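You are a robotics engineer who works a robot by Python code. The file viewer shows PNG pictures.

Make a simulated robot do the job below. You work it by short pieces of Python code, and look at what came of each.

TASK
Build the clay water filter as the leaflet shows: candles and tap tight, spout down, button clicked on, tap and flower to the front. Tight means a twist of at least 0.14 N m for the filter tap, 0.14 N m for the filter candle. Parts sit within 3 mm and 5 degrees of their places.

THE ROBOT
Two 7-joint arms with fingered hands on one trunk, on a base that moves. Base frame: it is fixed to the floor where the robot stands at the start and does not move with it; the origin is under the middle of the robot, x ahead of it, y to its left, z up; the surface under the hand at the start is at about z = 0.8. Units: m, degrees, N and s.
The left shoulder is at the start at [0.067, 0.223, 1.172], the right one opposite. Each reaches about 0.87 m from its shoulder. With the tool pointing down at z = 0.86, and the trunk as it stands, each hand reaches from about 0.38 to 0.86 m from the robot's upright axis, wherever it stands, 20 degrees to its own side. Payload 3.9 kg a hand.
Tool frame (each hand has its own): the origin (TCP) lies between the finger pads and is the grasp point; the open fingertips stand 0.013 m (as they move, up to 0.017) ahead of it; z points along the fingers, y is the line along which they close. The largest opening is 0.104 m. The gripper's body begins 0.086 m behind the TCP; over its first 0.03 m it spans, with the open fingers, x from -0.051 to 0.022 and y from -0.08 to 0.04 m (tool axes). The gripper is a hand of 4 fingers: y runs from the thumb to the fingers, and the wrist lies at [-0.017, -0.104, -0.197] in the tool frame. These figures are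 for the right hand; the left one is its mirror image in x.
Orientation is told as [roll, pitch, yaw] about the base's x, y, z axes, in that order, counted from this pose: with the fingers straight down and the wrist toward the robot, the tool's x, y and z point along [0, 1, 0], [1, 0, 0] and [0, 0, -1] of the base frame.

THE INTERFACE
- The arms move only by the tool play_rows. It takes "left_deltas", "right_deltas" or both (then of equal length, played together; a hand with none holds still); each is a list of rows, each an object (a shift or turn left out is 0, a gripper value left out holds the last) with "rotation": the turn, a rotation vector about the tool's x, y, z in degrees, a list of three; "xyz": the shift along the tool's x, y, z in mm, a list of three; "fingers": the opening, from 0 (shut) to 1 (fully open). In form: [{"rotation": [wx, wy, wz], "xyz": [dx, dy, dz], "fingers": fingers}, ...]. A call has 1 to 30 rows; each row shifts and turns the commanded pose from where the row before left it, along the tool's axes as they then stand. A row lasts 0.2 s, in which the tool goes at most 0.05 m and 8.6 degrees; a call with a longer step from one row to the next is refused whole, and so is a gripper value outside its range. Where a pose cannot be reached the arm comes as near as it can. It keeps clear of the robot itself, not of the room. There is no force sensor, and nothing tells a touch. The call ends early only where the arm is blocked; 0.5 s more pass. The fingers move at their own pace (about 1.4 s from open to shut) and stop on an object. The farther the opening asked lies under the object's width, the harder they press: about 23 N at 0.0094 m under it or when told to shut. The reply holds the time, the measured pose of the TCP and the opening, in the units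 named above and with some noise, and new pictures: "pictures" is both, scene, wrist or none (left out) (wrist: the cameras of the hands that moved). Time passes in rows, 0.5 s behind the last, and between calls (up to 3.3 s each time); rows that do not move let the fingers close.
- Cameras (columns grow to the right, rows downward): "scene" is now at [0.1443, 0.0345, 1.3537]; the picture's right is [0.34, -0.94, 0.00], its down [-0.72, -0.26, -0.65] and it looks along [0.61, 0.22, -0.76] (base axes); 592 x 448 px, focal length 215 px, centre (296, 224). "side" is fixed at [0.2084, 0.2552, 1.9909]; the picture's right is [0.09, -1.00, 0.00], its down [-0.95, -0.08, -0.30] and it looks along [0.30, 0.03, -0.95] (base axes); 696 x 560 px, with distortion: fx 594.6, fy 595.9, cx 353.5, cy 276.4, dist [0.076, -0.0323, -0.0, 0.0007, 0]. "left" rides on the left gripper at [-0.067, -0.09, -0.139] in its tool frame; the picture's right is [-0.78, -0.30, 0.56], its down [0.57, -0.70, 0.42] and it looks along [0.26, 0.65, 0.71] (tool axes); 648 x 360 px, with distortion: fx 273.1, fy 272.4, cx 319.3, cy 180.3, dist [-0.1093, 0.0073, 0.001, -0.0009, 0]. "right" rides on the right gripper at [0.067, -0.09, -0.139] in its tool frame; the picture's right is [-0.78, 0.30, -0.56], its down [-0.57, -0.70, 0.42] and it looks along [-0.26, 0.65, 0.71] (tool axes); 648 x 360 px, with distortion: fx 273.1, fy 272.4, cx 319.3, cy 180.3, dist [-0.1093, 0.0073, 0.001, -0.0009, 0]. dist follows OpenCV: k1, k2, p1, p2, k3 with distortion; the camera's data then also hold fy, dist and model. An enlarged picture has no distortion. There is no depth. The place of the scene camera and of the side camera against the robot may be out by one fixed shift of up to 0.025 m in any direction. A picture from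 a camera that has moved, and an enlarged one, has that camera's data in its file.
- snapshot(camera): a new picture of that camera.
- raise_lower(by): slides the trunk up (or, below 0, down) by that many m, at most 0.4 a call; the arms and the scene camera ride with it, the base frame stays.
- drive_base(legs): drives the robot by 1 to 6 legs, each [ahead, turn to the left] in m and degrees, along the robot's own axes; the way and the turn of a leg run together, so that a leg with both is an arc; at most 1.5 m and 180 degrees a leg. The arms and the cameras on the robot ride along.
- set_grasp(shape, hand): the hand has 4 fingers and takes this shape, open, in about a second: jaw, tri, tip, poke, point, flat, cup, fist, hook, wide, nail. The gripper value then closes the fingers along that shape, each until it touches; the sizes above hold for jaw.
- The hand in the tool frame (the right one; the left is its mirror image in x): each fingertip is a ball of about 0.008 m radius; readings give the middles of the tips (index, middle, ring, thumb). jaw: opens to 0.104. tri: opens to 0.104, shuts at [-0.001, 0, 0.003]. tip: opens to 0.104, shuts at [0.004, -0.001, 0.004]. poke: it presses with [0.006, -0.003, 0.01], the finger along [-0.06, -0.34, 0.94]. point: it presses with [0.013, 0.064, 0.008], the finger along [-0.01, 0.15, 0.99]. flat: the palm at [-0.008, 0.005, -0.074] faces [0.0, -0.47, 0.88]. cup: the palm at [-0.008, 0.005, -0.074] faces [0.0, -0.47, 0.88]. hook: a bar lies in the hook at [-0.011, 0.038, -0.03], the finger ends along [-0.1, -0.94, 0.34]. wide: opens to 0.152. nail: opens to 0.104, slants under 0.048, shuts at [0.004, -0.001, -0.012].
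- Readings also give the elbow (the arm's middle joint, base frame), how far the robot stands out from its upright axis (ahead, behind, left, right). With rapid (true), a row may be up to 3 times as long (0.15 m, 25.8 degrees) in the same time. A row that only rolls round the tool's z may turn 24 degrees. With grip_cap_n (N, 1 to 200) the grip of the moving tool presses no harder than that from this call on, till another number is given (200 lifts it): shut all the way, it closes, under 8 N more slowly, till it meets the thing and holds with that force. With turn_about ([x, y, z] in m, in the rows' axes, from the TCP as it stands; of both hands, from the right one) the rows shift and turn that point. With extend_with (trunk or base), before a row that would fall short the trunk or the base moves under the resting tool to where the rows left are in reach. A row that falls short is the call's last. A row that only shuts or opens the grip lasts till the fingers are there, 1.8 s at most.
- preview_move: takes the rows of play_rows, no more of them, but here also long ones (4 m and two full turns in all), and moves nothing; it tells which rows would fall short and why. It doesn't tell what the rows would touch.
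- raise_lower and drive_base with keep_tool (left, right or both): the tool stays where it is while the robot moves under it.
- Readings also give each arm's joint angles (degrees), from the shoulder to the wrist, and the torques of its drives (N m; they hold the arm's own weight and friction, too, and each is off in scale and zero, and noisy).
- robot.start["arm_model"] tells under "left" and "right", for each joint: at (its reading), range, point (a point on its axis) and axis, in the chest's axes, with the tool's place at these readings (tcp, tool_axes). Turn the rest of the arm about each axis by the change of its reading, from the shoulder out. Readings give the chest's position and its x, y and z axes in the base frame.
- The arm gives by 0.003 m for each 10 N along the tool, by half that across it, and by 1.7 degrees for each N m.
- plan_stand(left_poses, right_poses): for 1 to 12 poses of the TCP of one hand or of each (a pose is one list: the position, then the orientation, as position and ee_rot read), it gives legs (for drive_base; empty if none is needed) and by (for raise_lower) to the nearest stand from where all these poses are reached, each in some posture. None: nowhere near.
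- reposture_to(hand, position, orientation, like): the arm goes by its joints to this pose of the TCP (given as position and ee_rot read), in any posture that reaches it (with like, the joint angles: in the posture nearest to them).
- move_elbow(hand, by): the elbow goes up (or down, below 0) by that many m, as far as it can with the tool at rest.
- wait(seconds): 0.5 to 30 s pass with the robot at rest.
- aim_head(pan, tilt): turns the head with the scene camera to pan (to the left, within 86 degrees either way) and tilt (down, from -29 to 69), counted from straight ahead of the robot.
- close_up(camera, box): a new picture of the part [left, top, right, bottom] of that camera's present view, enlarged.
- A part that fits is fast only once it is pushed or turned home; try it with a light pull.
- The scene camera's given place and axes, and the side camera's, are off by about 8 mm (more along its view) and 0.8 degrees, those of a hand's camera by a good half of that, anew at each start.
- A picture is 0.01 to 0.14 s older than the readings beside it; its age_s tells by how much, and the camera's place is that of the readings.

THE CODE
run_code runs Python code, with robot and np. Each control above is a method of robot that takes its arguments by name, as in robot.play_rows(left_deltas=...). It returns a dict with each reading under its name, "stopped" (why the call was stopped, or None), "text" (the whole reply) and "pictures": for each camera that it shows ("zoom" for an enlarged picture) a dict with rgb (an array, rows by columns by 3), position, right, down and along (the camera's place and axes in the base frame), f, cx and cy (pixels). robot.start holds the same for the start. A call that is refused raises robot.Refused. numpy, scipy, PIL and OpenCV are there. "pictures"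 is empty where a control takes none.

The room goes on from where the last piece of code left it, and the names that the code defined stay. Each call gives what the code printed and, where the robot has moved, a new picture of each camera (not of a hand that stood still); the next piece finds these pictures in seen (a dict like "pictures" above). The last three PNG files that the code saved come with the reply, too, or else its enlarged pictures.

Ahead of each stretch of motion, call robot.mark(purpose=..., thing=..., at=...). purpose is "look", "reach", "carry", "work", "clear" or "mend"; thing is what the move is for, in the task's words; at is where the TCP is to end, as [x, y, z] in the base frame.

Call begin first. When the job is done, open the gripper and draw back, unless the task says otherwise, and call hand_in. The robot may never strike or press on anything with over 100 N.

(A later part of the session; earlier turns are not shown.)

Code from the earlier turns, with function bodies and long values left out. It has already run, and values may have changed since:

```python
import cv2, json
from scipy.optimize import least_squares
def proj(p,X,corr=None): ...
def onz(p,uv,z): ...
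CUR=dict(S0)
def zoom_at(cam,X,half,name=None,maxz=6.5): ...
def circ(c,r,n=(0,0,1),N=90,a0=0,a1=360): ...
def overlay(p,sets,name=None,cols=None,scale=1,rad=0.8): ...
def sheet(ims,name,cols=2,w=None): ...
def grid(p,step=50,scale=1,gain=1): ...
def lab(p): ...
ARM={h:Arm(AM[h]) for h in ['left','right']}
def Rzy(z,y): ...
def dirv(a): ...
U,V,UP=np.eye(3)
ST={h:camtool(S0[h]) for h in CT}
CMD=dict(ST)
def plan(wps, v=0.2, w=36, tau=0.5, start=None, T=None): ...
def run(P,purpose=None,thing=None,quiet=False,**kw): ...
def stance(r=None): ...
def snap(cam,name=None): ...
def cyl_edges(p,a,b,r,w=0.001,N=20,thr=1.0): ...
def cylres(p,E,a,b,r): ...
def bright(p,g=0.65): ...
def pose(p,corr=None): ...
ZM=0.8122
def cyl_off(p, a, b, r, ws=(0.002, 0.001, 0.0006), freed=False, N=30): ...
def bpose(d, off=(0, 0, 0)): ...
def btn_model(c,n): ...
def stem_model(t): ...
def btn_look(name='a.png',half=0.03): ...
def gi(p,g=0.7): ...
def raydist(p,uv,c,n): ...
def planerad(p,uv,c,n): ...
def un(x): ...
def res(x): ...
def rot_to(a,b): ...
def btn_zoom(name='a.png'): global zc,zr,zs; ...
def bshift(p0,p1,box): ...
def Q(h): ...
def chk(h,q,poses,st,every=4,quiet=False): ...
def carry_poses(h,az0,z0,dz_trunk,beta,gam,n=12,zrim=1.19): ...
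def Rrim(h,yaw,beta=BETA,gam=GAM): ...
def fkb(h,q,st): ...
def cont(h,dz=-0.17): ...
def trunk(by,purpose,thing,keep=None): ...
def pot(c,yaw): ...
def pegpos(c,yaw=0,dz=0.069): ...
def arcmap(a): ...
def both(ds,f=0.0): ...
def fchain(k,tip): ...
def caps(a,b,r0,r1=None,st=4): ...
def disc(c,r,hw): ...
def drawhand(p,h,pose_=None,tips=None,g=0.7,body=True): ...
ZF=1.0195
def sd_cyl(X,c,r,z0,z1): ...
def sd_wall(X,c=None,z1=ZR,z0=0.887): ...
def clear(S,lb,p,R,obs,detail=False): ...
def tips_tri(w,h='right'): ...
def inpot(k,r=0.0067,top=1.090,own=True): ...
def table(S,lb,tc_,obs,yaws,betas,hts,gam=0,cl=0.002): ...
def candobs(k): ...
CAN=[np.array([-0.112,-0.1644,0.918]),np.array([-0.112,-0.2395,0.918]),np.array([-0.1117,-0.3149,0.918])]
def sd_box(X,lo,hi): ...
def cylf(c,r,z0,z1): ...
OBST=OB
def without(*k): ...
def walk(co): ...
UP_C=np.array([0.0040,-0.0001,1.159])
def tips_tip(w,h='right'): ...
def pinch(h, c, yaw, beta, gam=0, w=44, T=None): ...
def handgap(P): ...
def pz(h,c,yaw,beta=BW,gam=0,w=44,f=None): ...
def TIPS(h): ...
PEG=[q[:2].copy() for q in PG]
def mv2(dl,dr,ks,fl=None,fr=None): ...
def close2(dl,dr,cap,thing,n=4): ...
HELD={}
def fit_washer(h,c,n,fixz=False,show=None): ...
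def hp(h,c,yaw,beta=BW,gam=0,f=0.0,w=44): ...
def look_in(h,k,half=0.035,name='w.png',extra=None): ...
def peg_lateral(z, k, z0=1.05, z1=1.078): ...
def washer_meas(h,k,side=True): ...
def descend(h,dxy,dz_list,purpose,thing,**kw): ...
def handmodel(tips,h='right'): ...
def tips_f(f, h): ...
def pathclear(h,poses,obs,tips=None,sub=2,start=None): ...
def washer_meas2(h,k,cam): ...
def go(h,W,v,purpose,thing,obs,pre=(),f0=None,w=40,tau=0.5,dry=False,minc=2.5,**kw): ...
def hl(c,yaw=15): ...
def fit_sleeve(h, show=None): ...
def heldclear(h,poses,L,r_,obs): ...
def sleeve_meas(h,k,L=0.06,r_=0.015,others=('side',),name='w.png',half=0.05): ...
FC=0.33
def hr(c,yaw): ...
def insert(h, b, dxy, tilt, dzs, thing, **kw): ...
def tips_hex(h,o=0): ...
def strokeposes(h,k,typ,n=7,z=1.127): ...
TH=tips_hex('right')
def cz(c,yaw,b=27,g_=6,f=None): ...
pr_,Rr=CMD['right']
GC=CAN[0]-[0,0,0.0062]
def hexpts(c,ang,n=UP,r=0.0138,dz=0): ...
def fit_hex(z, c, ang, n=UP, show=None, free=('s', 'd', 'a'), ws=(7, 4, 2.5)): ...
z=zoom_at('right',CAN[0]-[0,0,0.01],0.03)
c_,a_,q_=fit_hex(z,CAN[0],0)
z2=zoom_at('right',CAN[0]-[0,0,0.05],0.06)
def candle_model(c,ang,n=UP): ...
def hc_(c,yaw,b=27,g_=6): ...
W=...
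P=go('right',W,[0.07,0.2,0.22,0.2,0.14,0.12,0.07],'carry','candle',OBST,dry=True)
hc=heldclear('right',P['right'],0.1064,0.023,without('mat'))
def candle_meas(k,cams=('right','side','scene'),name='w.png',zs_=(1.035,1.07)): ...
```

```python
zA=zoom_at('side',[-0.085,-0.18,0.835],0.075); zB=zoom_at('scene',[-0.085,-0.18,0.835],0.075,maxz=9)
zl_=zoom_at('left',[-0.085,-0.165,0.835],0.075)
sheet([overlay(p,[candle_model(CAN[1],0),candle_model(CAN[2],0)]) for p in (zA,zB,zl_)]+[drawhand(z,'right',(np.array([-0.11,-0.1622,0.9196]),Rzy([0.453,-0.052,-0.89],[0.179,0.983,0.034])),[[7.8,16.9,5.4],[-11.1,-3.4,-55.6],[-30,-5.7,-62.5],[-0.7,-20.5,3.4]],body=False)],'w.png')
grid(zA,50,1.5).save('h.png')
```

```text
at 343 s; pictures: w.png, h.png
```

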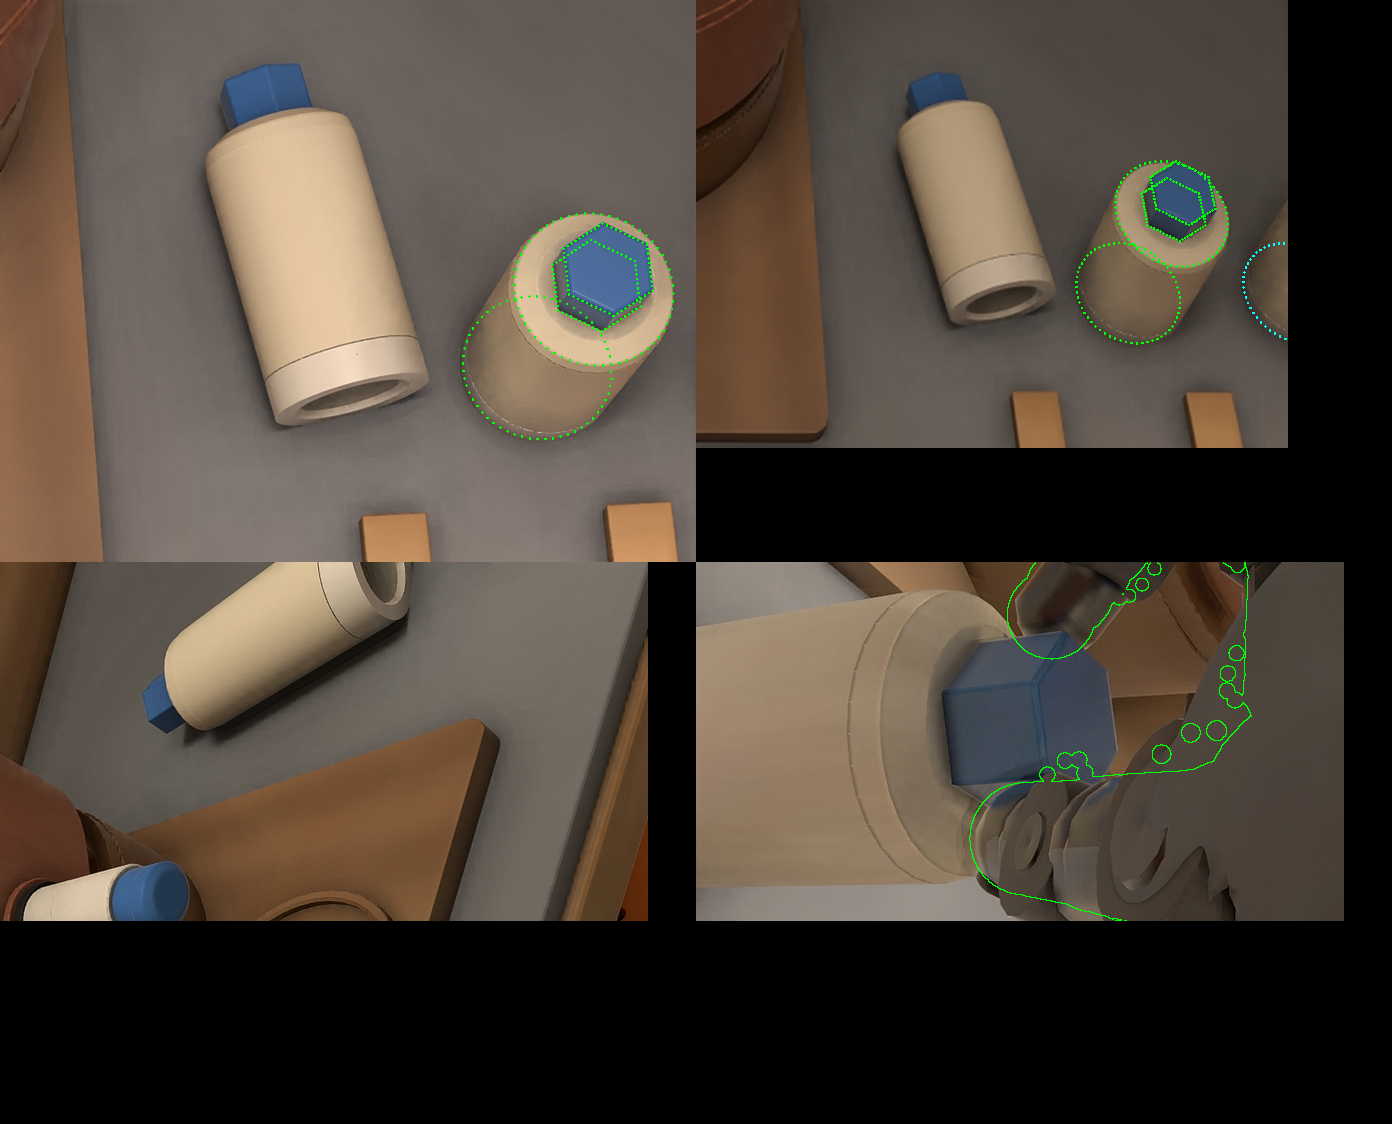

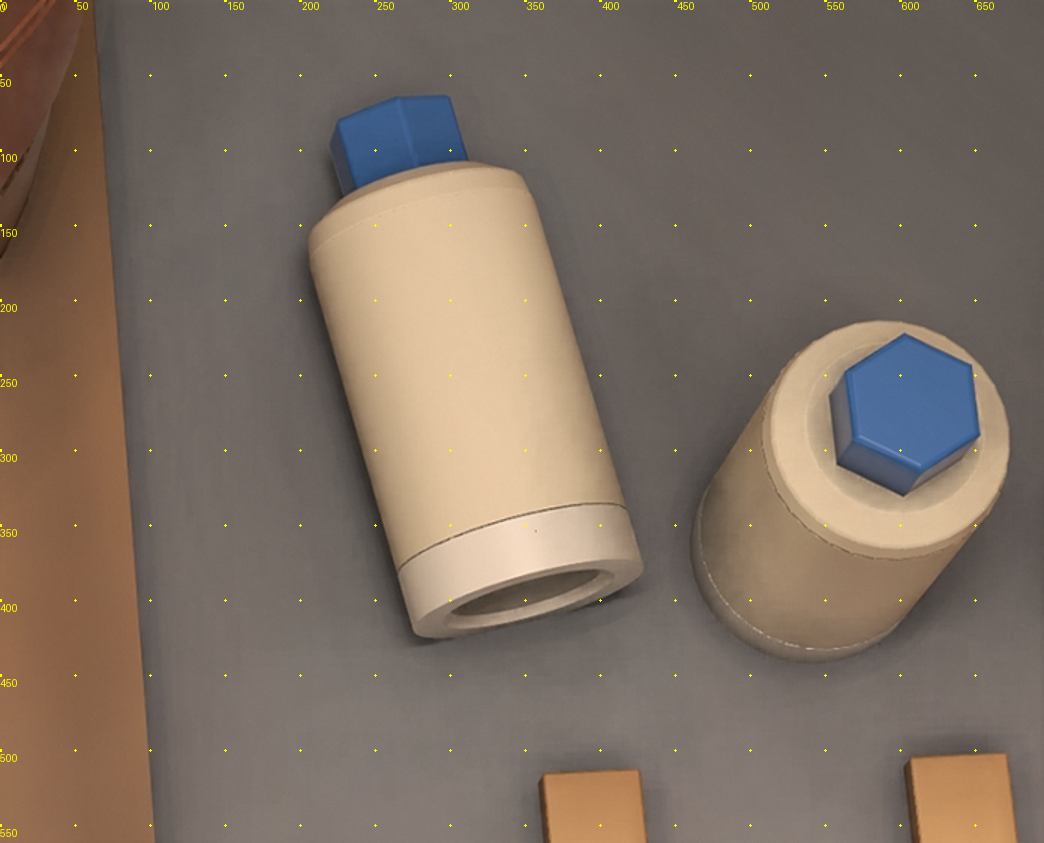

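```python
for c in ['side','scene','left','right']: CUR[c]=snap(c)
sheet([bright(CUR[c],0.8) for c in ['side','scene','left','right']],'h.png')
X0=np.array([-0.085,-0.168,0.835])
zA=zoom_at('side',X0,0.075,maxz=8); zB=zoom_at('scene',X0,0.075,maxz=8); zL=zoom_at('left',X0,0.075,maxz=8)
sheet([bright(z,0.8) for z in (zA,zB,zL)],'w.png')
```

```text
at 349 s; pictures: h.png, w.png
```

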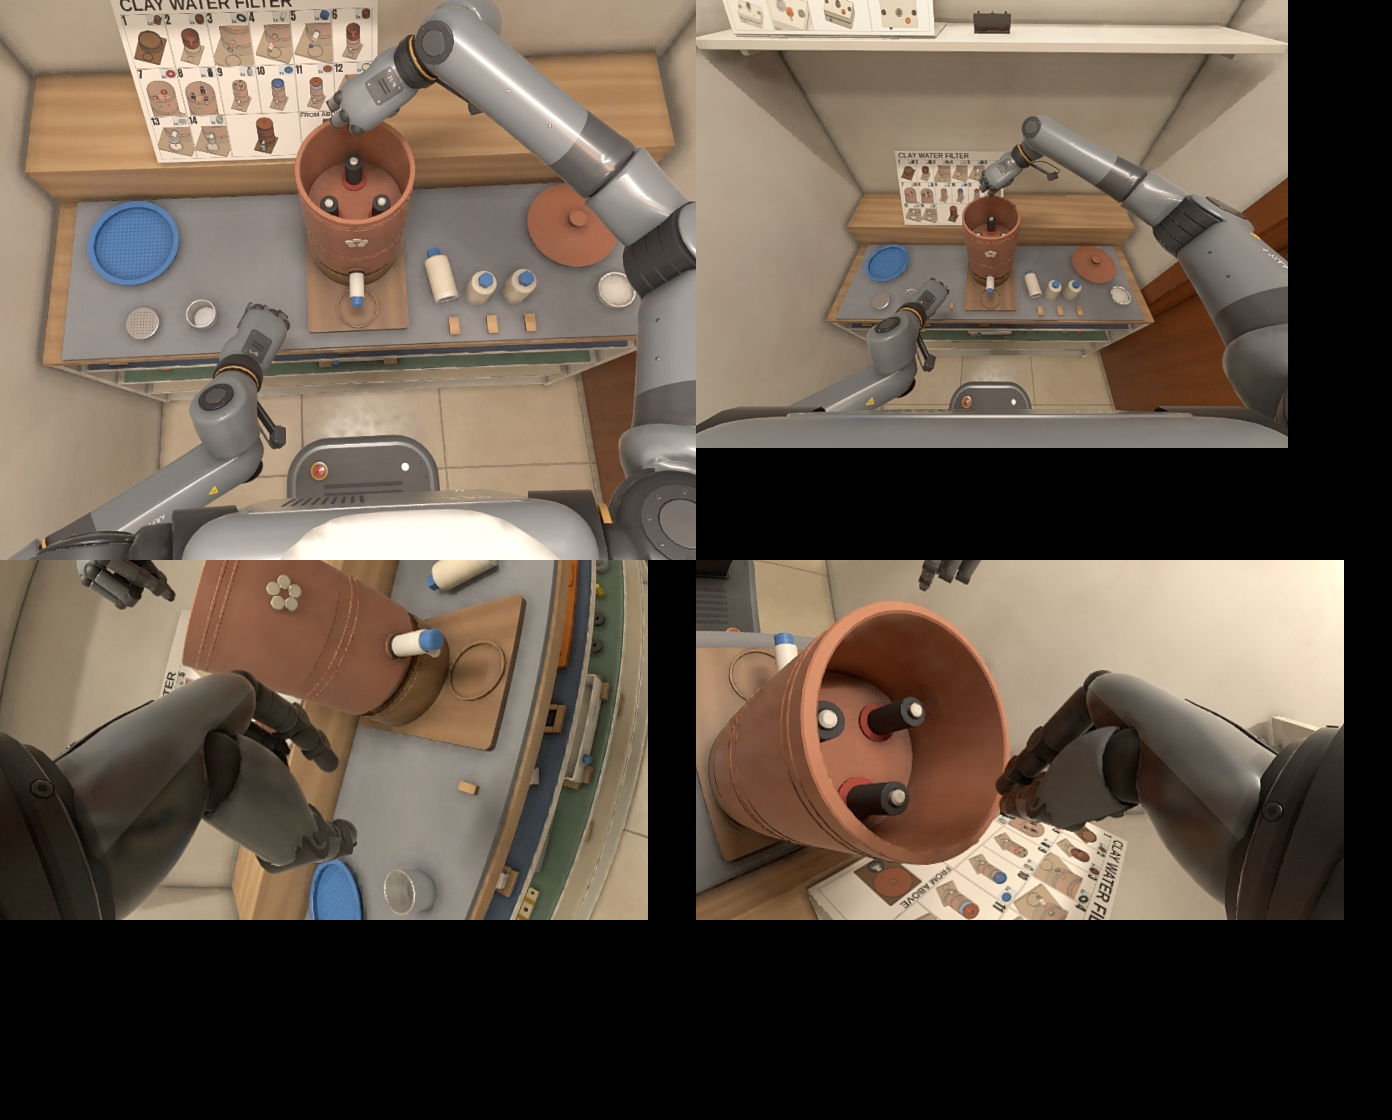

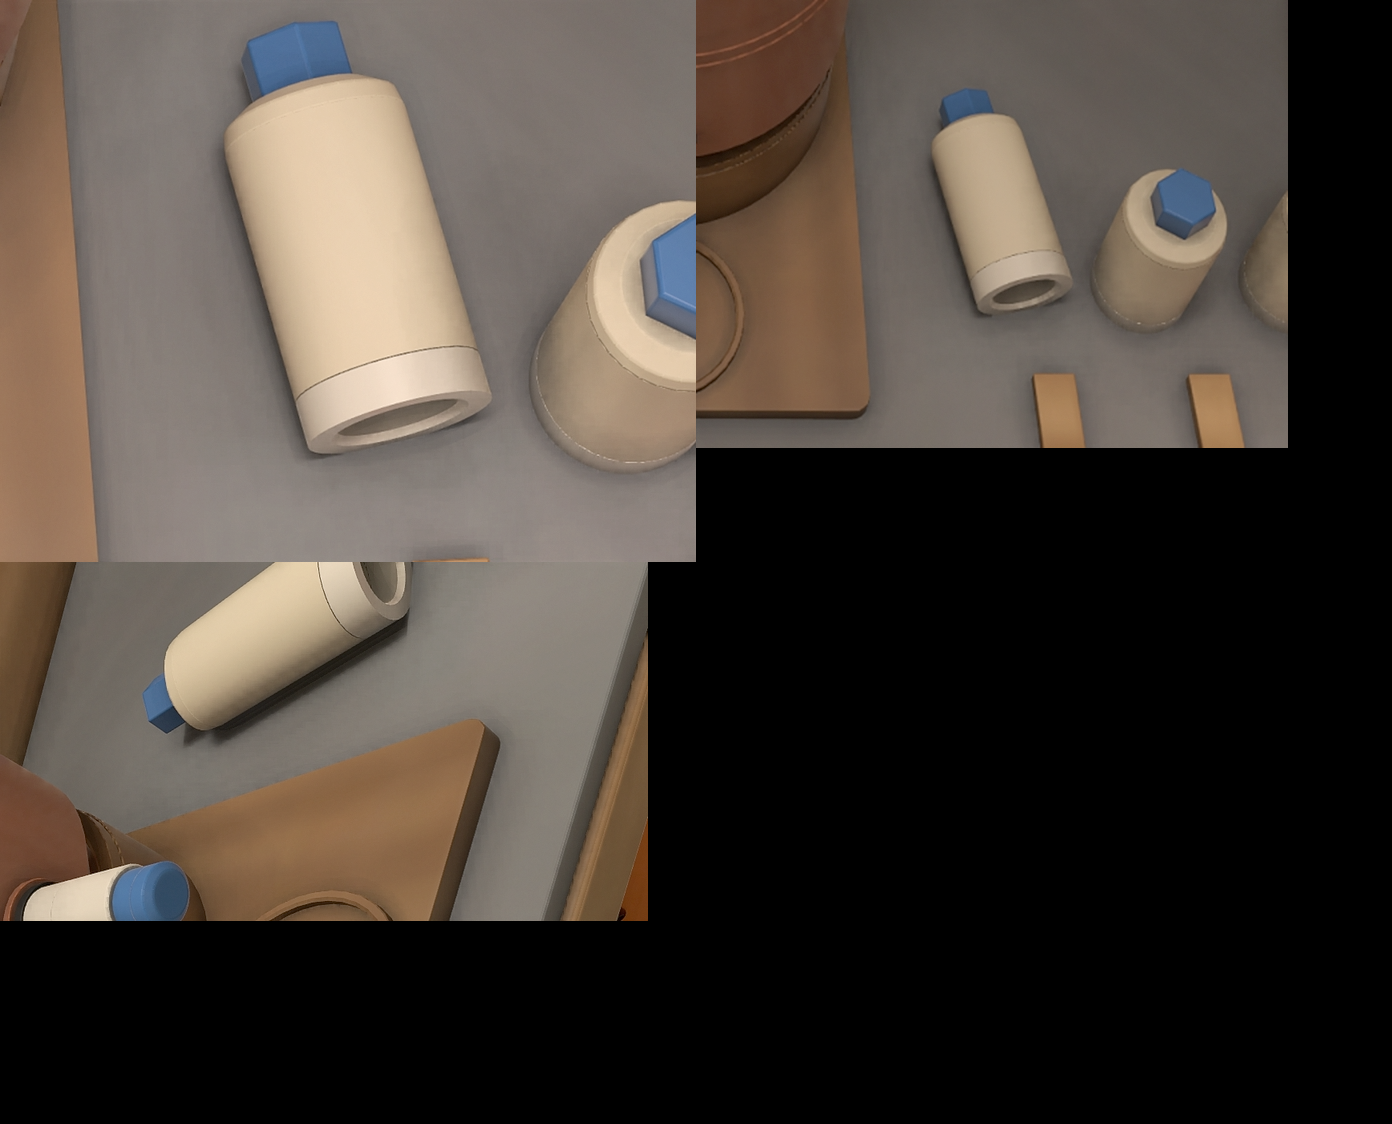

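```python
zc=ZM+0.023
bot=onz(zA,[398,418],zc); top=onz(zA,[290,52],zc); print(bot,top,np.linalg.norm(bot-top))
d=(top-bot)/np.linalg.norm(top-bot)
a=bot+d*0.02; b=bot+d*0.08
for z in (zA,zB,zL):
    o=cyl_off(z,a,b,0.023,ws=(0.004,0.002,0.001),freed=True); print(z['cam'],o[0].round(2),o[1].round(2),len(o[2]))
o=cyl_off(zA,a,b,0.023,ws=(0.004,0.002,0.001),freed=True); s=o[0].copy(); 
sh=np.array([s[0],s[1],0])/ (s[0]**2+s[1]**2)
a2=a+sh*o[1][0]/1000; b2=b+sh*o[1][1]/1000; d=(b2-a2)/np.linalg.norm(b2-a2); bot=a2-d*0.02
print('bot',bot,'heading',np.degrees(np.arctan2(d[1],d[0])))
ims=[]
for z in (zA,zB,zL):
    ims.append(overlay(bright(z,0.8),[circ(bot,0.023,d,60),circ(bot,0.016,d,60),circ(bot+d*0.016,0.023,d,60),circ(bot+d*0.087,0.023,d,60),circ(bot+d*0.1064,0.0138,d,40),circ(bot+d*0.0904,0.0138,d,40)]))
sheet(ims,'w.png')
```

```text
[-0.1235 -0.1772  0.8352] [-0.0237 -0.1585  0.8352] 0.10159785258412417
side [ 0.18 -0.96  0.21] [-0.89 -0.66] 32
scene [ 0.18 -0.95  0.27] [-0.69 -0.32] 30
left [ 0.12 -0.65  0.75] [0.57 1.26] 30
bot [-0.1237 -0.1763  0.8352] heading 10.410025492261319
at 349 s; pictures: w.png
```

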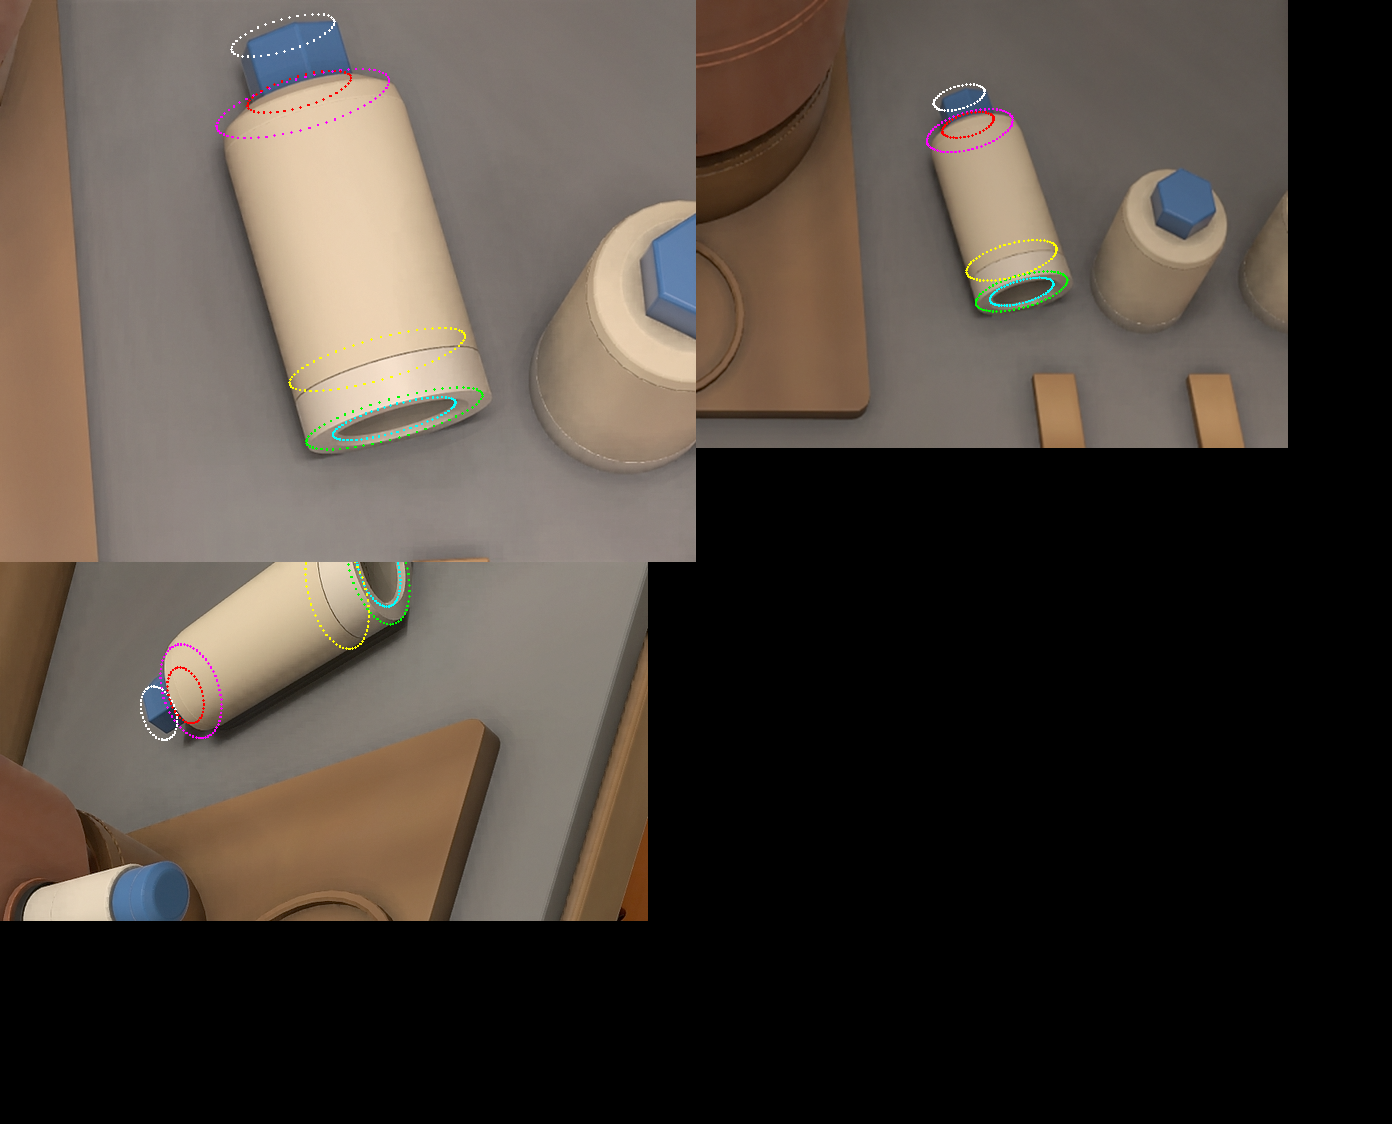

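```python
def fitlying(zs,bot,hd,r):
    x=np.array([bot[1]*1000,hd,r*1000])
    def geo(x):
        d=np.array([np.cos(np.radians(x[1])),np.sin(np.radians(x[1])),0]); b0=np.array([bot[0],x[0]/1000,ZM+x[2]/1000]); return b0,d,x[2]/1000
    for w in (0.002,0.001,0.0007):
        b0,d,r=geo(x); E=[cyl_edges(z,b0+d*0.016,b0+d*0.078,r,w,30) for z in zs]
        def res(x):
            b0,d,r=geo(x); return np.concatenate([cylres(z,e,b0,b0+d*0.08,r) for z,e in zip(zs,E)])
        o=least_squares(res,x,loss='cauchy',f_scale=0.2); x=o.x
    print(x.round(2),len(o.fun),np.median(np.abs(o.fun)).round(2)); return geo(x)
for zs in ([zA],[zB],[zL],[zA,zB]):
    b0,d,r=fitlying(zs,bot+[0,-0.001,0],10.,0.024)
ims=[]
for z in (zA,zB,zL):
    ims.append(overlay(bright(z,0.8),[circ(b0,r,d,60),circ(b0,0.017,d,60),circ(b0+d*0.012,r,d,60),circ(b0+d*0.083,r,d,60),circ(b0+d*0.1064,0.0145,d,40),circ(b0+d*0.0904,0.0145,d,40)]))
z1=zoom_at('side',np.r_[CAN[1],0.87],0.065,maxz=8); ims.append(overlay(bright(z1,0.8),[circ(np.r_[CAN[1],ZM],r),circ(np.r_[CAN[1],ZM+0.012],r),circ(np.r_[CAN[1],ZM+0.083],r),hexpts(np.r_[CAN[1],0.9186],0,UP)]))
sheet(ims,'w.png')
```

```text
[-177.09   10.46   23.94] 60 0.03
[-177.13   10.36   23.83] 60 0.06
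[-178.23    9.77   24.01] 50 0.04
[-177.11   10.43   23.9 ] 120 0.07
Traceback (most recent call last):
  File "code173", line 16, in <module>
    z1=zoom_at('side',np.r_[CAN[1],0.87],0.065,maxz=8); ims.append(overlay(bright(z1,0.8),[circ(np.r_[CAN[1],ZM],r),circ(np.r_[CAN[1],ZM+0.012],r),circ(np.r_[CAN[1],ZM+0.083],r),hexpts(np.r_[CAN[1],0.9186],0,UP)]))
  File "code9", line 8, in zoom_at
    pts=X+half*np.array([[1,0,0],[-1,0,0],[0,1,0],[0,-1,0],[0,0,1],[0,0,-1.]])
        ~^~~~~~~~~~~~~~~~~~~~~~~~~~~~~~~~~~~~~~~~~~~~~~~~~~~~~~~~~~~~~~~~~~~~~
ValueError: operands could not be broadcast together with shapes (4,) (6,3)
at 349 s; pictures: none, as the robot has not moved
```

```python
print(CAN)
FB,FD,RC=b0.copy(),d.copy(),0.024
ims=ims[:3]
for k in (1,2):
    c2=CAN[k][:2]
    z1=zoom_at('side',np.r_[c2,0.87],0.065,maxz=8); z2=zoom_at('scene',np.r_[c2,0.87],0.065,maxz=8)
    for z in (z1,z2):
        o=cyl_off(z,np.r_[c2,ZM+0.016],np.r_[c2,ZM+0.078],RC,ws=(0.002,0.001,0.0007),freed=True); print(k,z['cam'],o[0].round(2),o[1].round(2),len(o[2]))
    ims.append(overlay(bright(z1,0.8),[circ(np.r_[c2,ZM],RC),circ(np.r_[c2,ZM+0.012],RC),circ(np.r_[c2,ZM+0.083],RC),hexpts(np.r_[c2,0.9186],0,UP)]))
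sheet(ims,'w.png')
```

```text
[array([-0.112 , -0.1644,  0.9186]), array([-0.112 , -0.2395,  0.9186]), array([-0.112 , -0.315 ,  0.9186])]
1 side [-0.64 -0.77  0.  ] [-0.19 -0.22] 60
1 scene [-0.58 -0.81  0.  ] [0.19 0.08] 51
2 side [-0.73 -0.68  0.  ] [-0.36 -0.43] 60
2 scene [-0.68 -0.73  0.  ] [-0.02 -0.13] 59
at 353 s; pictures: w.png
```

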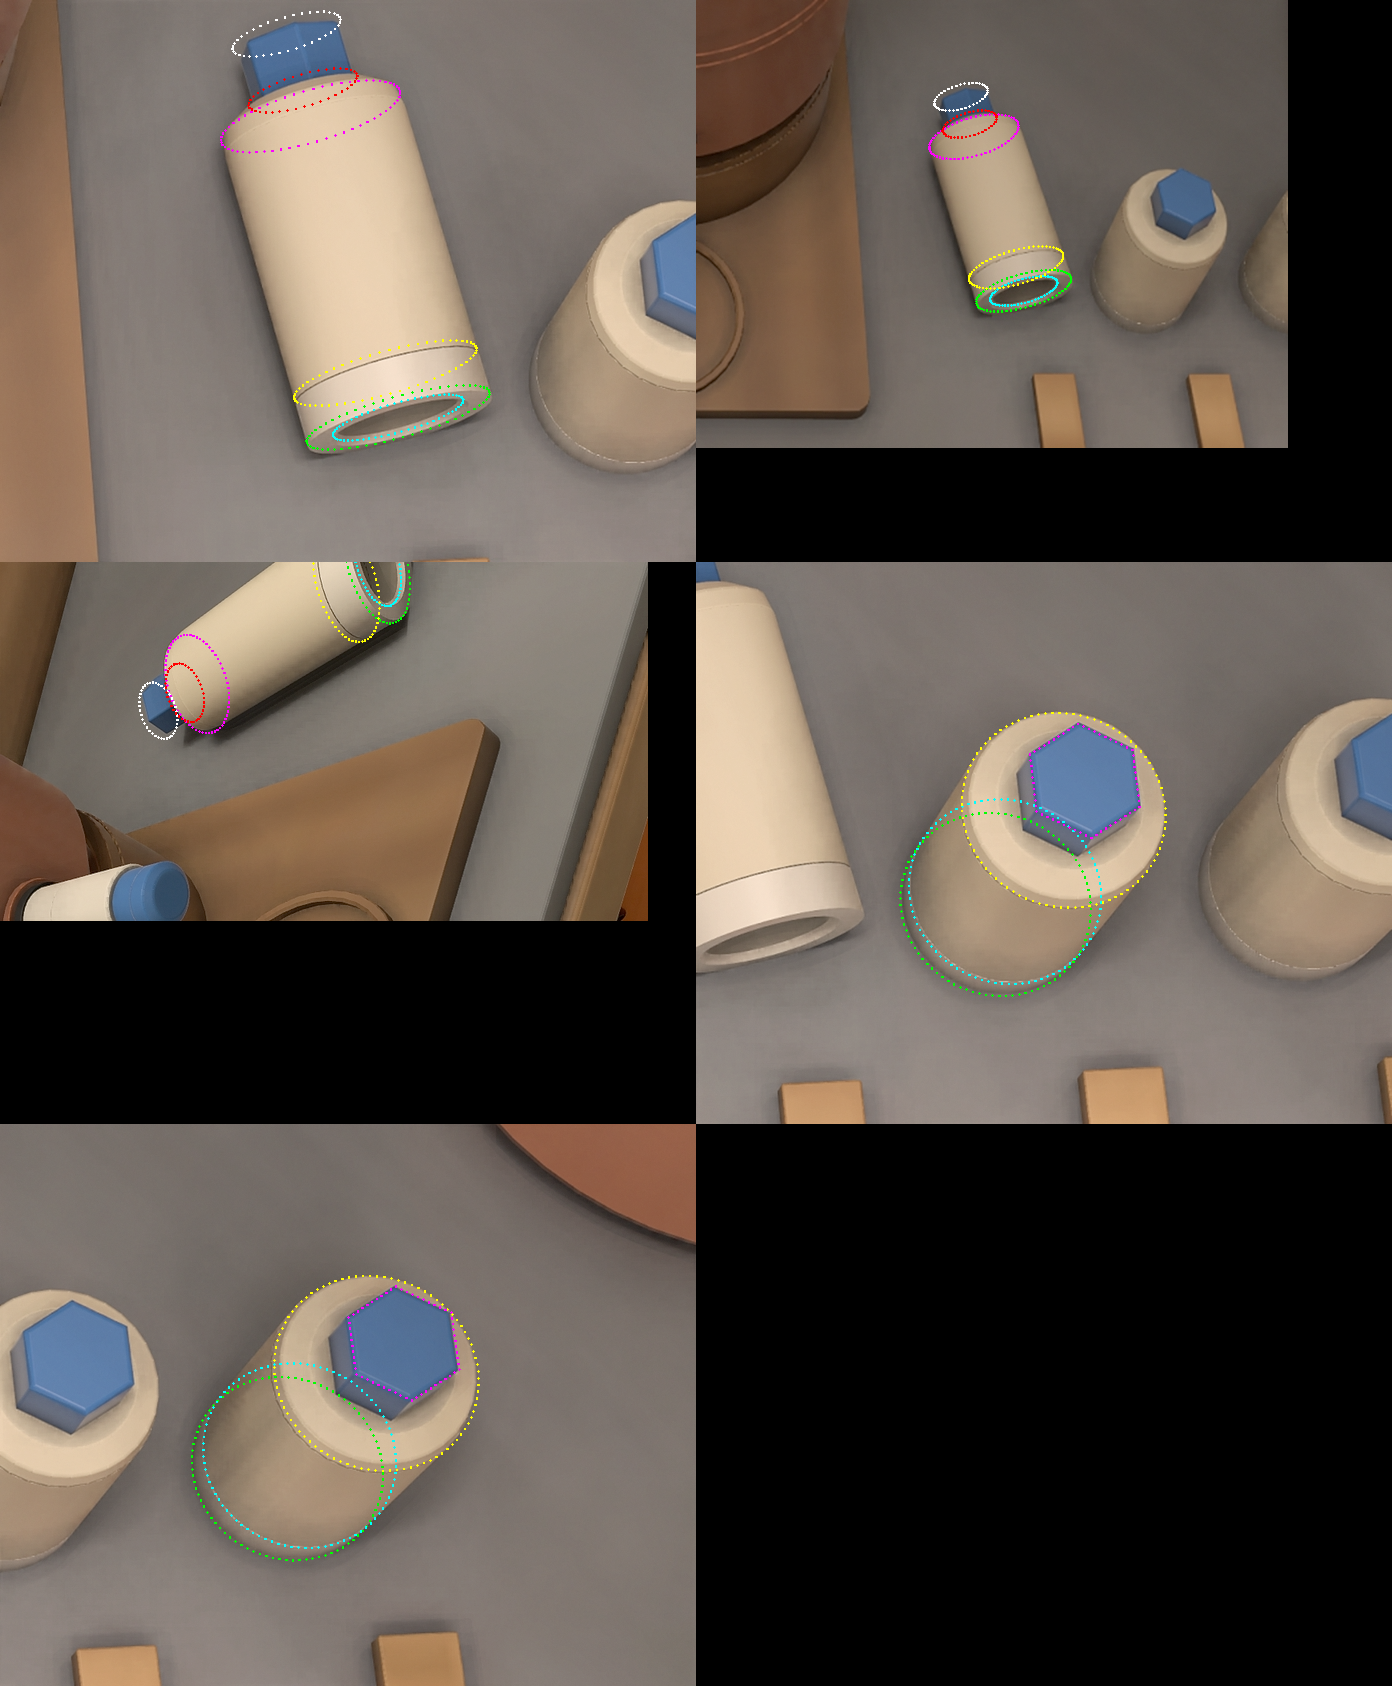

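```python
FB=np.array([-0.1240,-0.1772,ZM+0.024]); 
def sd_axcyl(X,a,d,s0,s1,r):
    Y=X-a; s=Y@d; rr=np.linalg.norm(Y-np.outer(s,d),axis=1); q=np.c_[rr-r,np.maximum(s0-s,s-s1)]
    return np.linalg.norm(np.maximum(q,0),axis=1)+np.minimum(q.max(1),0)
for k in (1,2): OBST['c%d'%k]=cylf(CAN[k][:2],0.024,ZM,0.9025)
ob=dict(OBST); ob['fhex']=lambda X:sd_axcyl(X,FB,FD,0.085,0.1064,0.0145)
for nm,TF in (('tip',tips_tip),('tri',tips_tri)):
  for s in (0.070,):
    for b0 in (-63,-55,-45,-35):
        row=[]
        for g_ in (0,-10,-20):
            T=TF(48) if nm=='tip' else TF(48)
            Tm=T.copy()
            if nm=='tri': Tm[0]=(T[0]+T[1])/2
            p,R=pinch('right',FB+FD*s,100.4,b0,g_,T=Tm); S_,lb_=handmodel(TF(60)); row.append(clear(S_,lb_,p,R,ob,True))
        print(nm,s,b0,[(float(a),b,c) for a,b,c in row])
def potobs(done=(),k=None):
    o={'wall':sd_wall}
    for j in range(3):
        if j==k: continue
        if j in done: o['body%d'%j]=cylf(PEG[j],0.024,ZF,1.112); o['hex%d'%j]=cylf(PEG[j],0.015,ZF,1.130)
        else: o['sl%d'%j]=cylf(PEG[j],0.015,ZF,1.09)
    return o
zp=1.0235+0.0045+0.070
for nm,TF in (('tip',tips_tip),('tri',tips_tri)):
    for b1 in (15,27,35,45,55):
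        row=[]
        for y in (80,90,100,110,120):
            T=TF(48); Tm=T.copy()
            if nm=='tri': Tm[0]=(T[0]+T[1])/2
            p,R=pinch('right',np.r_[PEG[0],zp],y,b1,0,T=Tm); S_,lb_=handmodel(TF(55)); row.append(clear(S_,lb_,p,R,potobs(k=0),True))
        print(nm,b1,[(float(a),c) for a,b,c in row])
```

```text
tip 0.07 -63 [(-74.5, 'shelf', 'wrist'), (-76.9, 'shelf', 'wrist'), (-78.6, 'shelf', 'wrist')]
tip 0.07 -55 [(-61.2, 'shelf', 'wrist'), (-64.3, 'shelf', 'wrist'), (-66.7, 'shelf', 'wrist')]
tip 0.07 -45 [(-30.7, 'shelf', 'wrist'), (-44.0, 'shelf', 'wrist'), (-47.3, 'shelf', 'wrist')]
tip 0.07 -35 [(-1.3, 'fhex', 'm2'), (-13.2, 'shelf', 'wrist'), (-23.3, 'shelf', 'wrist')]
tri 0.07 -63 [(-79.7, 'shelf', 'wrist'), (-81.8, 'shelf', 'wrist'), (-83.2, 'shelf', 'wrist')]
tri 0.07 -55 [(-67.6, 'shelf', 'wrist'), (-70.5, 'shelf', 'wrist'), (-72.7, 'shelf', 'wrist')]
tri 0.07 -45 [(-41.3, 'shelf', 'wrist'), (-51.6, 'shelf', 'wrist'), (-54.7, 'shelf', 'wrist')]
tri 0.07 -35 [(-6.8, 'shelf', 'wrist'), (-23.2, 'shelf', 'wrist'), (-31.9, 'shelf', 'wrist')]
tip 15 [(-6.0, 'rPIP'), (-4.8, 'rPIP'), (-4.9, 'rPIP'), (-2.5, 'rPIP'), (-4.7, 'tMCP')]
tip 27 [(1.0, 'rPIP'), (2.6, 'rPIP'), (4.8, 'rPIP'), (4.5, 'tMCP'), (-1.5, 'tMCP')]
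tip 35 [(7.9, 'cam'), (9.8, 'rPIP'), (10.6, 'ttip'), (6.4, 'ttip'), (0.2, 'tMCP')]
tip 45 [(9.6, 'iDIP'), (10.3, 'wrist'), (9.0, 'wrist'), (3.0, 'thenar'), (-5.4, 'thenar')]
tip 55 [(-7.4, 'wrist'), (-8.2, 'wrist'), (-8.2, 'wrist'), (-7.5, 'wrist'), (-10.5, 'thenar')]
tri 15 [(-4.6, 'mPIP'), (-0.8, 'mPIP'), (3.2, 'rPIP'), (0.8, 'tMCP'), (-4.2, 'tMCP')]
tri 27 [(-1.9, 'mPIP'), (3.4, 'mDIP'), (9.4, 'mDIP'), (6.0, 'tIP'), (0.2, 'tMCP')]
tri 35 [(-0.4, 'mDIP'), (5.1, 'mDIP'), (11.0, 'ttip'), (6.9, 'ttip'), (2.0, 'thenar')]
tri 45 [(1.7, 'mDIP'), (7.3, 'mDIP'), (11.0, 'ttip'), (4.7, 'thenar'), (-3.7, 'thenar')]
tri 55 [(-3.2, 'wrist'), (-4.6, 'wrist'), (-5.0, 'wrist'), (-5.0, 'wrist'), (-9.1, 'thenar')]
at 353 s; pictures: none, as the robot has not moved
```

```python
def bpose(h,c,yaw,b,g_=0,shape='tip',w=48):
    T=(tips_tip if shape=='tip' else tips_tri)(w,h); Tm=T.copy()
    if shape=='tri': Tm[0]=(T[0]+T[1])/2
    return pinch(h,c,yaw,b,g_,T=Tm)
for s in (0.074,):
  zp=1.028+s
  for nm,TF in (('tip',tips_tip),('tri',tips_tri)):
    print(nm,'A, all others in; yaw-az -115..-75')
    for b1 in (-30,-25,-20,-15,-10,-5):
        row=[]
        for y in (-115,-105,-95,-85,-75):
            p,R=bpose('right',np.r_[PEG[0],zp],y,b1,0,nm); S_,lb_=handmodel(TF(55)); o=potobs((1,2),0); o['ownhex']=cylf(PEG[0],0.014,ZF,1.1345); row.append(clear(S_,lb_,p,R,o,True))
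        print('  ',b1,[(float(a),b,c) for a,b,c in row])
    print(nm,'B, all others in; 85..115')
    for b1 in (27,32,37,42):
        row=[]
        for y in (85,95,105,115):
            p,R=bpose('right',np.r_[PEG[0],zp],y,b1,0,nm); S_,lb_=handmodel(TF(55)); o=potobs((1,2),0); o['ownhex']=cylf(PEG[0],0.014,ZF,1.1345); row.append(clear(S_,lb_,p,R,o,True))
        print('  ',b1,[(float(a),b,c) for a,b,c in row])
```

```text
tip A, all others in; yaw-az -115..-75
   -30 [(4.1, 'wall', 'tMCP'), (5.2, 'body1', 'rDIP'), (4.7, 'body2', 'rPIP'), (-1.8, 'body2', 'rPIP'), (-4.5, 'hex2', 'r1')]
   -25 [(2.2, 'wall', 'tMCP'), (5.7, 'ownhex', 'mDIP'), (5.7, 'ownhex', 'mDIP'), (0.8, 'body2', 'rPIP'), (0.5, 'body2', 'rPIP')]
   -20 [(0.1, 'wall', 'tMCP'), (3.6, 'ownhex', 'mDIP'), (3.6, 'ownhex', 'mDIP'), (3.6, 'ownhex', 'mDIP'), (2.9, 'wall', 'iPIP')]
   -15 [(-2.3, 'wall', 'tMCP'), (1.3, 'ownhex', 'mDIP'), (1.3, 'ownhex', 'mDIP'), (1.3, 'ownhex', 'mDIP'), (1.1, 'wall', 'iPIP')]
   -10 [(-4.8, 'wall', 'tMCP'), (-1.2, 'ownhex', 'mDIP'), (-1.2, 'ownhex', 'mDIP'), (-1.2, 'ownhex', 'mDIP'), (-1.2, 'ownhex', 'mDIP')]
   -5 [(-4.0, 'wall', 'tMCP'), (-3.7, 'ownhex', 'mDIP'), (-3.7, 'ownhex', 'mDIP'), (-3.7, 'ownhex', 'mDIP'), (-3.7, 'ownhex', 'mDIP')]
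tip B, all others in; 85..115
   27 [(-2.4, 'ownhex', 'mDIP'), (-2.4, 'ownhex', 'mDIP'), (-2.4, 'ownhex', 'mDIP'), (-2.4, 'ownhex', 'mDIP')]
   32 [(-3.0, 'ownhex', 'mDIP'), (-3.0, 'ownhex', 'mDIP'), (-3.0, 'ownhex', 'mDIP'), (-3.0, 'ownhex', 'mDIP')]
   37 [(-3.5, 'ownhex', 'mDIP'), (-3.5, 'ownhex', 'mDIP'), (-3.5, 'ownhex', 'mDIP'), (-3.5, 'ownhex', 'mDIP')]
   42 [(-1.9, 'ownhex', 'm2'), (-1.9, 'ownhex', 'm2'), (-1.9, 'ownhex', 'm2'), (-1.9, 'ownhex', 'm2')]
tri A, all others in; yaw-az -115..-75
   -30 [(1.0, 'hex2', 'mPIP'), (8.7, 'hex2', 'mPIP'), (6.5, 'body2', 'rPIP'), (3.1, 'wall', 'iDIP'), (-1.7, 'wall', 'iDIP')]
   -25 [(3.3, 'wall', 'tMCP'), (8.8, 'wall', 'tIP'), (7.2, 'wall', 'iDIP'), (1.9, 'wall', 'iDIP'), (-2.7, 'wall', 'iDIP')]
   -20 [(1.4, 'wall', 'tMCP'), (7.1, 'wall', 'tMCP'), (6.1, 'wall', 'iDIP'), (0.9, 'wall', 'iDIP'), (-3.6, 'wall', 'iDIP')]
   -15 [(-0.8, 'wall', 'tMCP'), (4.6, 'wall', 'tMCP'), (5.0, 'wall', 'iDIP'), (-0.7, 'wall', 'iPIP'), (-4.5, 'wall', 'iDIP')]
   -10 [(-3.2, 'wall', 'tMCP'), (1.9, 'wall', 'tMCP'), (2.4, 'wall', 'iPIP'), (-3.3, 'wall', 'iPIP'), (-5.1, 'wall', 'iPIP')]
   -5 [(-4.9, 'wall', 'tMCP'), (-0.9, 'wall', 'tMCP'), (-0.4, 'wall', 'iPIP'), (-5.0, 'wall', 'iPIP'), (-7.4, 'wall', 'iPIP')]
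tri B, all others in; 85..115
   27 [(0.7, 'wall', 'mDIP'), (6.3, 'wall', 'mDIP'), (7.7, 'ownhex', 'rPIP'), (3.0, 'wall', 'tMCP')]
   32 [(1.7, 'wall', 'mDIP'), (7.4, 'wall', 'mDIP'), (6.9, 'hex1', 'iPIP'), (4.6, 'wall', 'tMCP')]
   37 [(2.7, 'wall', 'mDIP'), (7.7, 'hex1', 'i1'), (4.4, 'body1', 'iPIP'), (3.2, 'body1', 'iPIP')]
   42 [(3.8, 'wall', 'mDIP'), (3.0, 'hex1', 'i1'), (1.7, 'body1', 'iPIP'), (0.1, 'body1', 'iPIP')]
at 353 s; pictures: none, as the robot has not moved
```

```python
SP=0.071
def tp(c,yaw,b,g_=0,f=None,h='right'): return (*bpose(h,c,yaw,b,g_,'tri'),f)
def trajA(k,yk,peg,yp,b,start=None):
    c=np.r_[CAN[k][:2],ZM+SP]; pg=np.r_[PEG[peg],1.028+SP]
    W=[tp(c+[0,0,0.10],yk,b),tp(c,yk,b),tp(c+[0,0,0.15],yk,b),tp([c[0]*0.7+pg[0]*0.3,c[1]*0.7+pg[1]*0.3,1.26],(yk+yp)/2,b),tp([pg[0],pg[1],1.26],yp,b),tp(pg,yp,b)]
    return W
for yk in (140,120):
    W=trajA(2,yk,2,140,-25); P=plan({'right':[tp([-0.03,-0.2,1.22],yk,0)]+W},v=0.25)['right']; print('yk',yk); q=chk('right',Q('right'),P,stance(),every=4)
    S_,lb_=handmodel(tips_tri(64)); print(clear(S_,lb_,*W[1][:2],without('c2','h2'),True))
st0={'right':P[-1][:2]}
for yk in (20,45):
    W=trajA(1,yk,1,20,-25); P=plan({'right':[tp(np.r_[PEG[2],1.21],140,-25),tp([-0.09,-0.2,1.18],80,-25)]+W},v=0.25,start=st0)['right']; print('yk',yk); q1=chk('right',q,P,stance(),every=4)
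    S_,lb_=handmodel(tips_tri(64)); print(clear(S_,lb_,*W[1][:2],without('c1','h1','c2','h2'),True))
print(np.degrees(ARM['right'].rng).round(0).tolist())
```

```text
yk 140
   r 0 [ 63.  37. -52.  77. 106. -69. -94.] e 0.0000 elbow [-0.24 -0.33  1.4 ]
   r 4 [ 64.  49. -53.  77. 115. -97. -98.] e 0.0000 elbow [-0.26 -0.38  1.43]
   r 8 [  57.   48.  -66.   69.  108. -101. -105.] e 0.0000 elbow [-0.27 -0.38  1.39]
   r 12 [  55.   10.  -70.    4.   91.  -98. -134.] e 0.0206 elbow [-0.27 -0.29  1.31]
   r 16 [  85.  -21.  -73.    4.   85. -112. -170.] e 0.4756 elbow [-0.29 -0.03  1.42]
   r 20 [  83.  -21.  -92.    4.  106. -113. -170.] e 0.4342 elbow [-0.29 -0.03  1.41]
   r 24 [ 155.   38. -145.  130.   19.   86. -170.] e 0.6211 elbow [-0.3  -0.12  1.29]
   r 28 [-55. 142. 134. 142. -34.  19.  96.] e 0.7402 elbow [-0.35 -0.41  1.6 ]
   r 29 [ 100.   19. -145.   51.   12.   91.   53.] e 0.1977 elbow [-0.26 -0.13  1.34]
right worst err 0.7402 margin 1.72
(np.float64(-0.2), 'c1', 'rPIP')
yk 120
   r 0 [ 62.  37. -52.  77. 106. -68. -93.] e 0.0000 elbow [-0.24 -0.33  1.39]
   r 4 [ 59.  55. -50.  85. 115. -87. -84.] e 0.0000 elbow [-0.28 -0.41  1.42]
   r 8 [ 52.  52. -60.  71. 112. -94. -91.] e 0.0000 elbow [-0.29 -0.4   1.38]
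   r 12 [  55.   15.  -58.    4.   91.  -97. -123.] e 0.0261 elbow [-0.28 -0.32  1.31]
   r 16 [ -64.  145.  145.    4.  162. -113.  -82.] e 1.0398 elbow [-0.37 -0.4   1.65]
   r 20 [ 102.   50. -117.   72.  155.  -95.  -98.] e 0.0000 elbow [-0.24 -0.33  1.57]
   r 24 [  95.   17.  -95.   34.  144. -112.  -93.] e 0.0000 elbow [-0.21 -0.18  1.5 ]
   r 28 [  75.    1.  -55.   19.   91. -112.  -99.] e 0.0592 elbow [-0.23 -0.24  1.36]
   r 29 [  64.   16.  -54.   52.   93. -112.  -83.] e 0.0408 elbow [-0.24 -0.11  1.41]
right worst err 1.0398 margin 1.72
(np.float64(-8.7), 'c1', 'm2')
yk 20
   r 0 [  68.   10.  -53.   40.   93. -110.  -89.] e 0.0341 elbow [-0.23 -0.14  1.4 ]
   r 4 [  89.   -3.  -57.    4.  102. -113. -101.] e 0.0542 elbow [-0.23 -0.1   1.46]
   r 8 [-64. 145.  58.  92. 162. -68. -89.] e 0.3648 elbow [-0.41 -0.38  1.69]
   r 12 [-64. 145.  57.  84. 162. -56. -69.] e 0.1851 elbow [-0.35 -0.4   1.61]
   r 16 [-64. 144.  69.  90. 162. -27. -68.] e 0.1545 elbow [-0.38 -0.44  1.6 ]
   r 20 [  60.   67. -116.   98.   94.   13.   17.] e 0.0000 elbow [-0.33 -0.45  1.43]
   r 24 [  69.   76. -116.  110.  112.    6.    2.] e 0.0000 elbow [-0.34 -0.47  1.48]
   r 28 [ 126.   75. -145.  126.  146.    1.   -5.] e 0.0348 elbow [-0.35 -0.42  1.65]
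   r 32 [ 135.   44. -141.  117.  158.    6.   15.] e 0.0000 elbow [-0.3  -0.28  1.7 ]
   r 36 [ 120.   19. -141.  100.  156.   18.   26.] e 0.0000 elbow [-0.24 -0.17  1.62]
   r 38 [ 114.   16. -142.   96.  155.   21.   25.] e 0.0000 elbow [-0.23 -0.17  1.58]
right worst err 0.6256 margin 1.72
(np.float64(59.8), 'mat', 'mtip')
yk 45
   r 0 [  63.   18.  -53.   56.   94. -112.  -81.] e 0.0346 elbow [-0.23 -0.13  1.4 ]
   r 4 [  89.   -3.  -56.    4.  101. -113. -100.] e 0.0465 elbow [-0.23 -0.1   1.46]
   r 8 [  87.   60.  -95.   60. -162. -106.  -76.] e 0.4176 elbow [-0.24 -0.36  1.49]
   r 12 [ 107.   49. -145.   80. -162.  -57.  -89.] e 0.0089 elbow [-0.25 -0.34  1.58]
   r 16 [  81.   51. -138.   71. -149.  -40.  -97.] e 0.0000 elbow [-0.25 -0.38  1.47]
   r 20 [  80.   51. -138.   71. -147.  -39.  -98.] e 0.0000 elbow [-0.25 -0.38  1.46]
   r 24 [ 115.   66. -145.  103. -158.  -26.  -74.] e 0.0134 elbow [-0.3  -0.39  1.62]
   r 28 [ 133.   53. -143.  109. -155.  -12.  -45.] e 0.0000 elbow [-0.31 -0.32  1.69]
   r 32 [ 119.   32. -132.   93. -142.    1.  -46.] e 0.0000 elbow [-0.24 -0.23  1.63]
   r 35 [ 101.   31. -125.   85. -143.    6.  -58.] e 0.0000 elbow [-0.21 -0.25  1.55]
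right worst err 0.4220 margin 1.72
(np.float64(59.8), 'mat', 'mtip')
[[-66.0, 170.0], [-23.0, 147.0], [-147.0, 147.0], [2.0, 144.0], [-164.0, 164.0], [-115.0, 115.0], [-172.0, 172.0]]
at 353 s; pictures: none, as the robot has not moved
```

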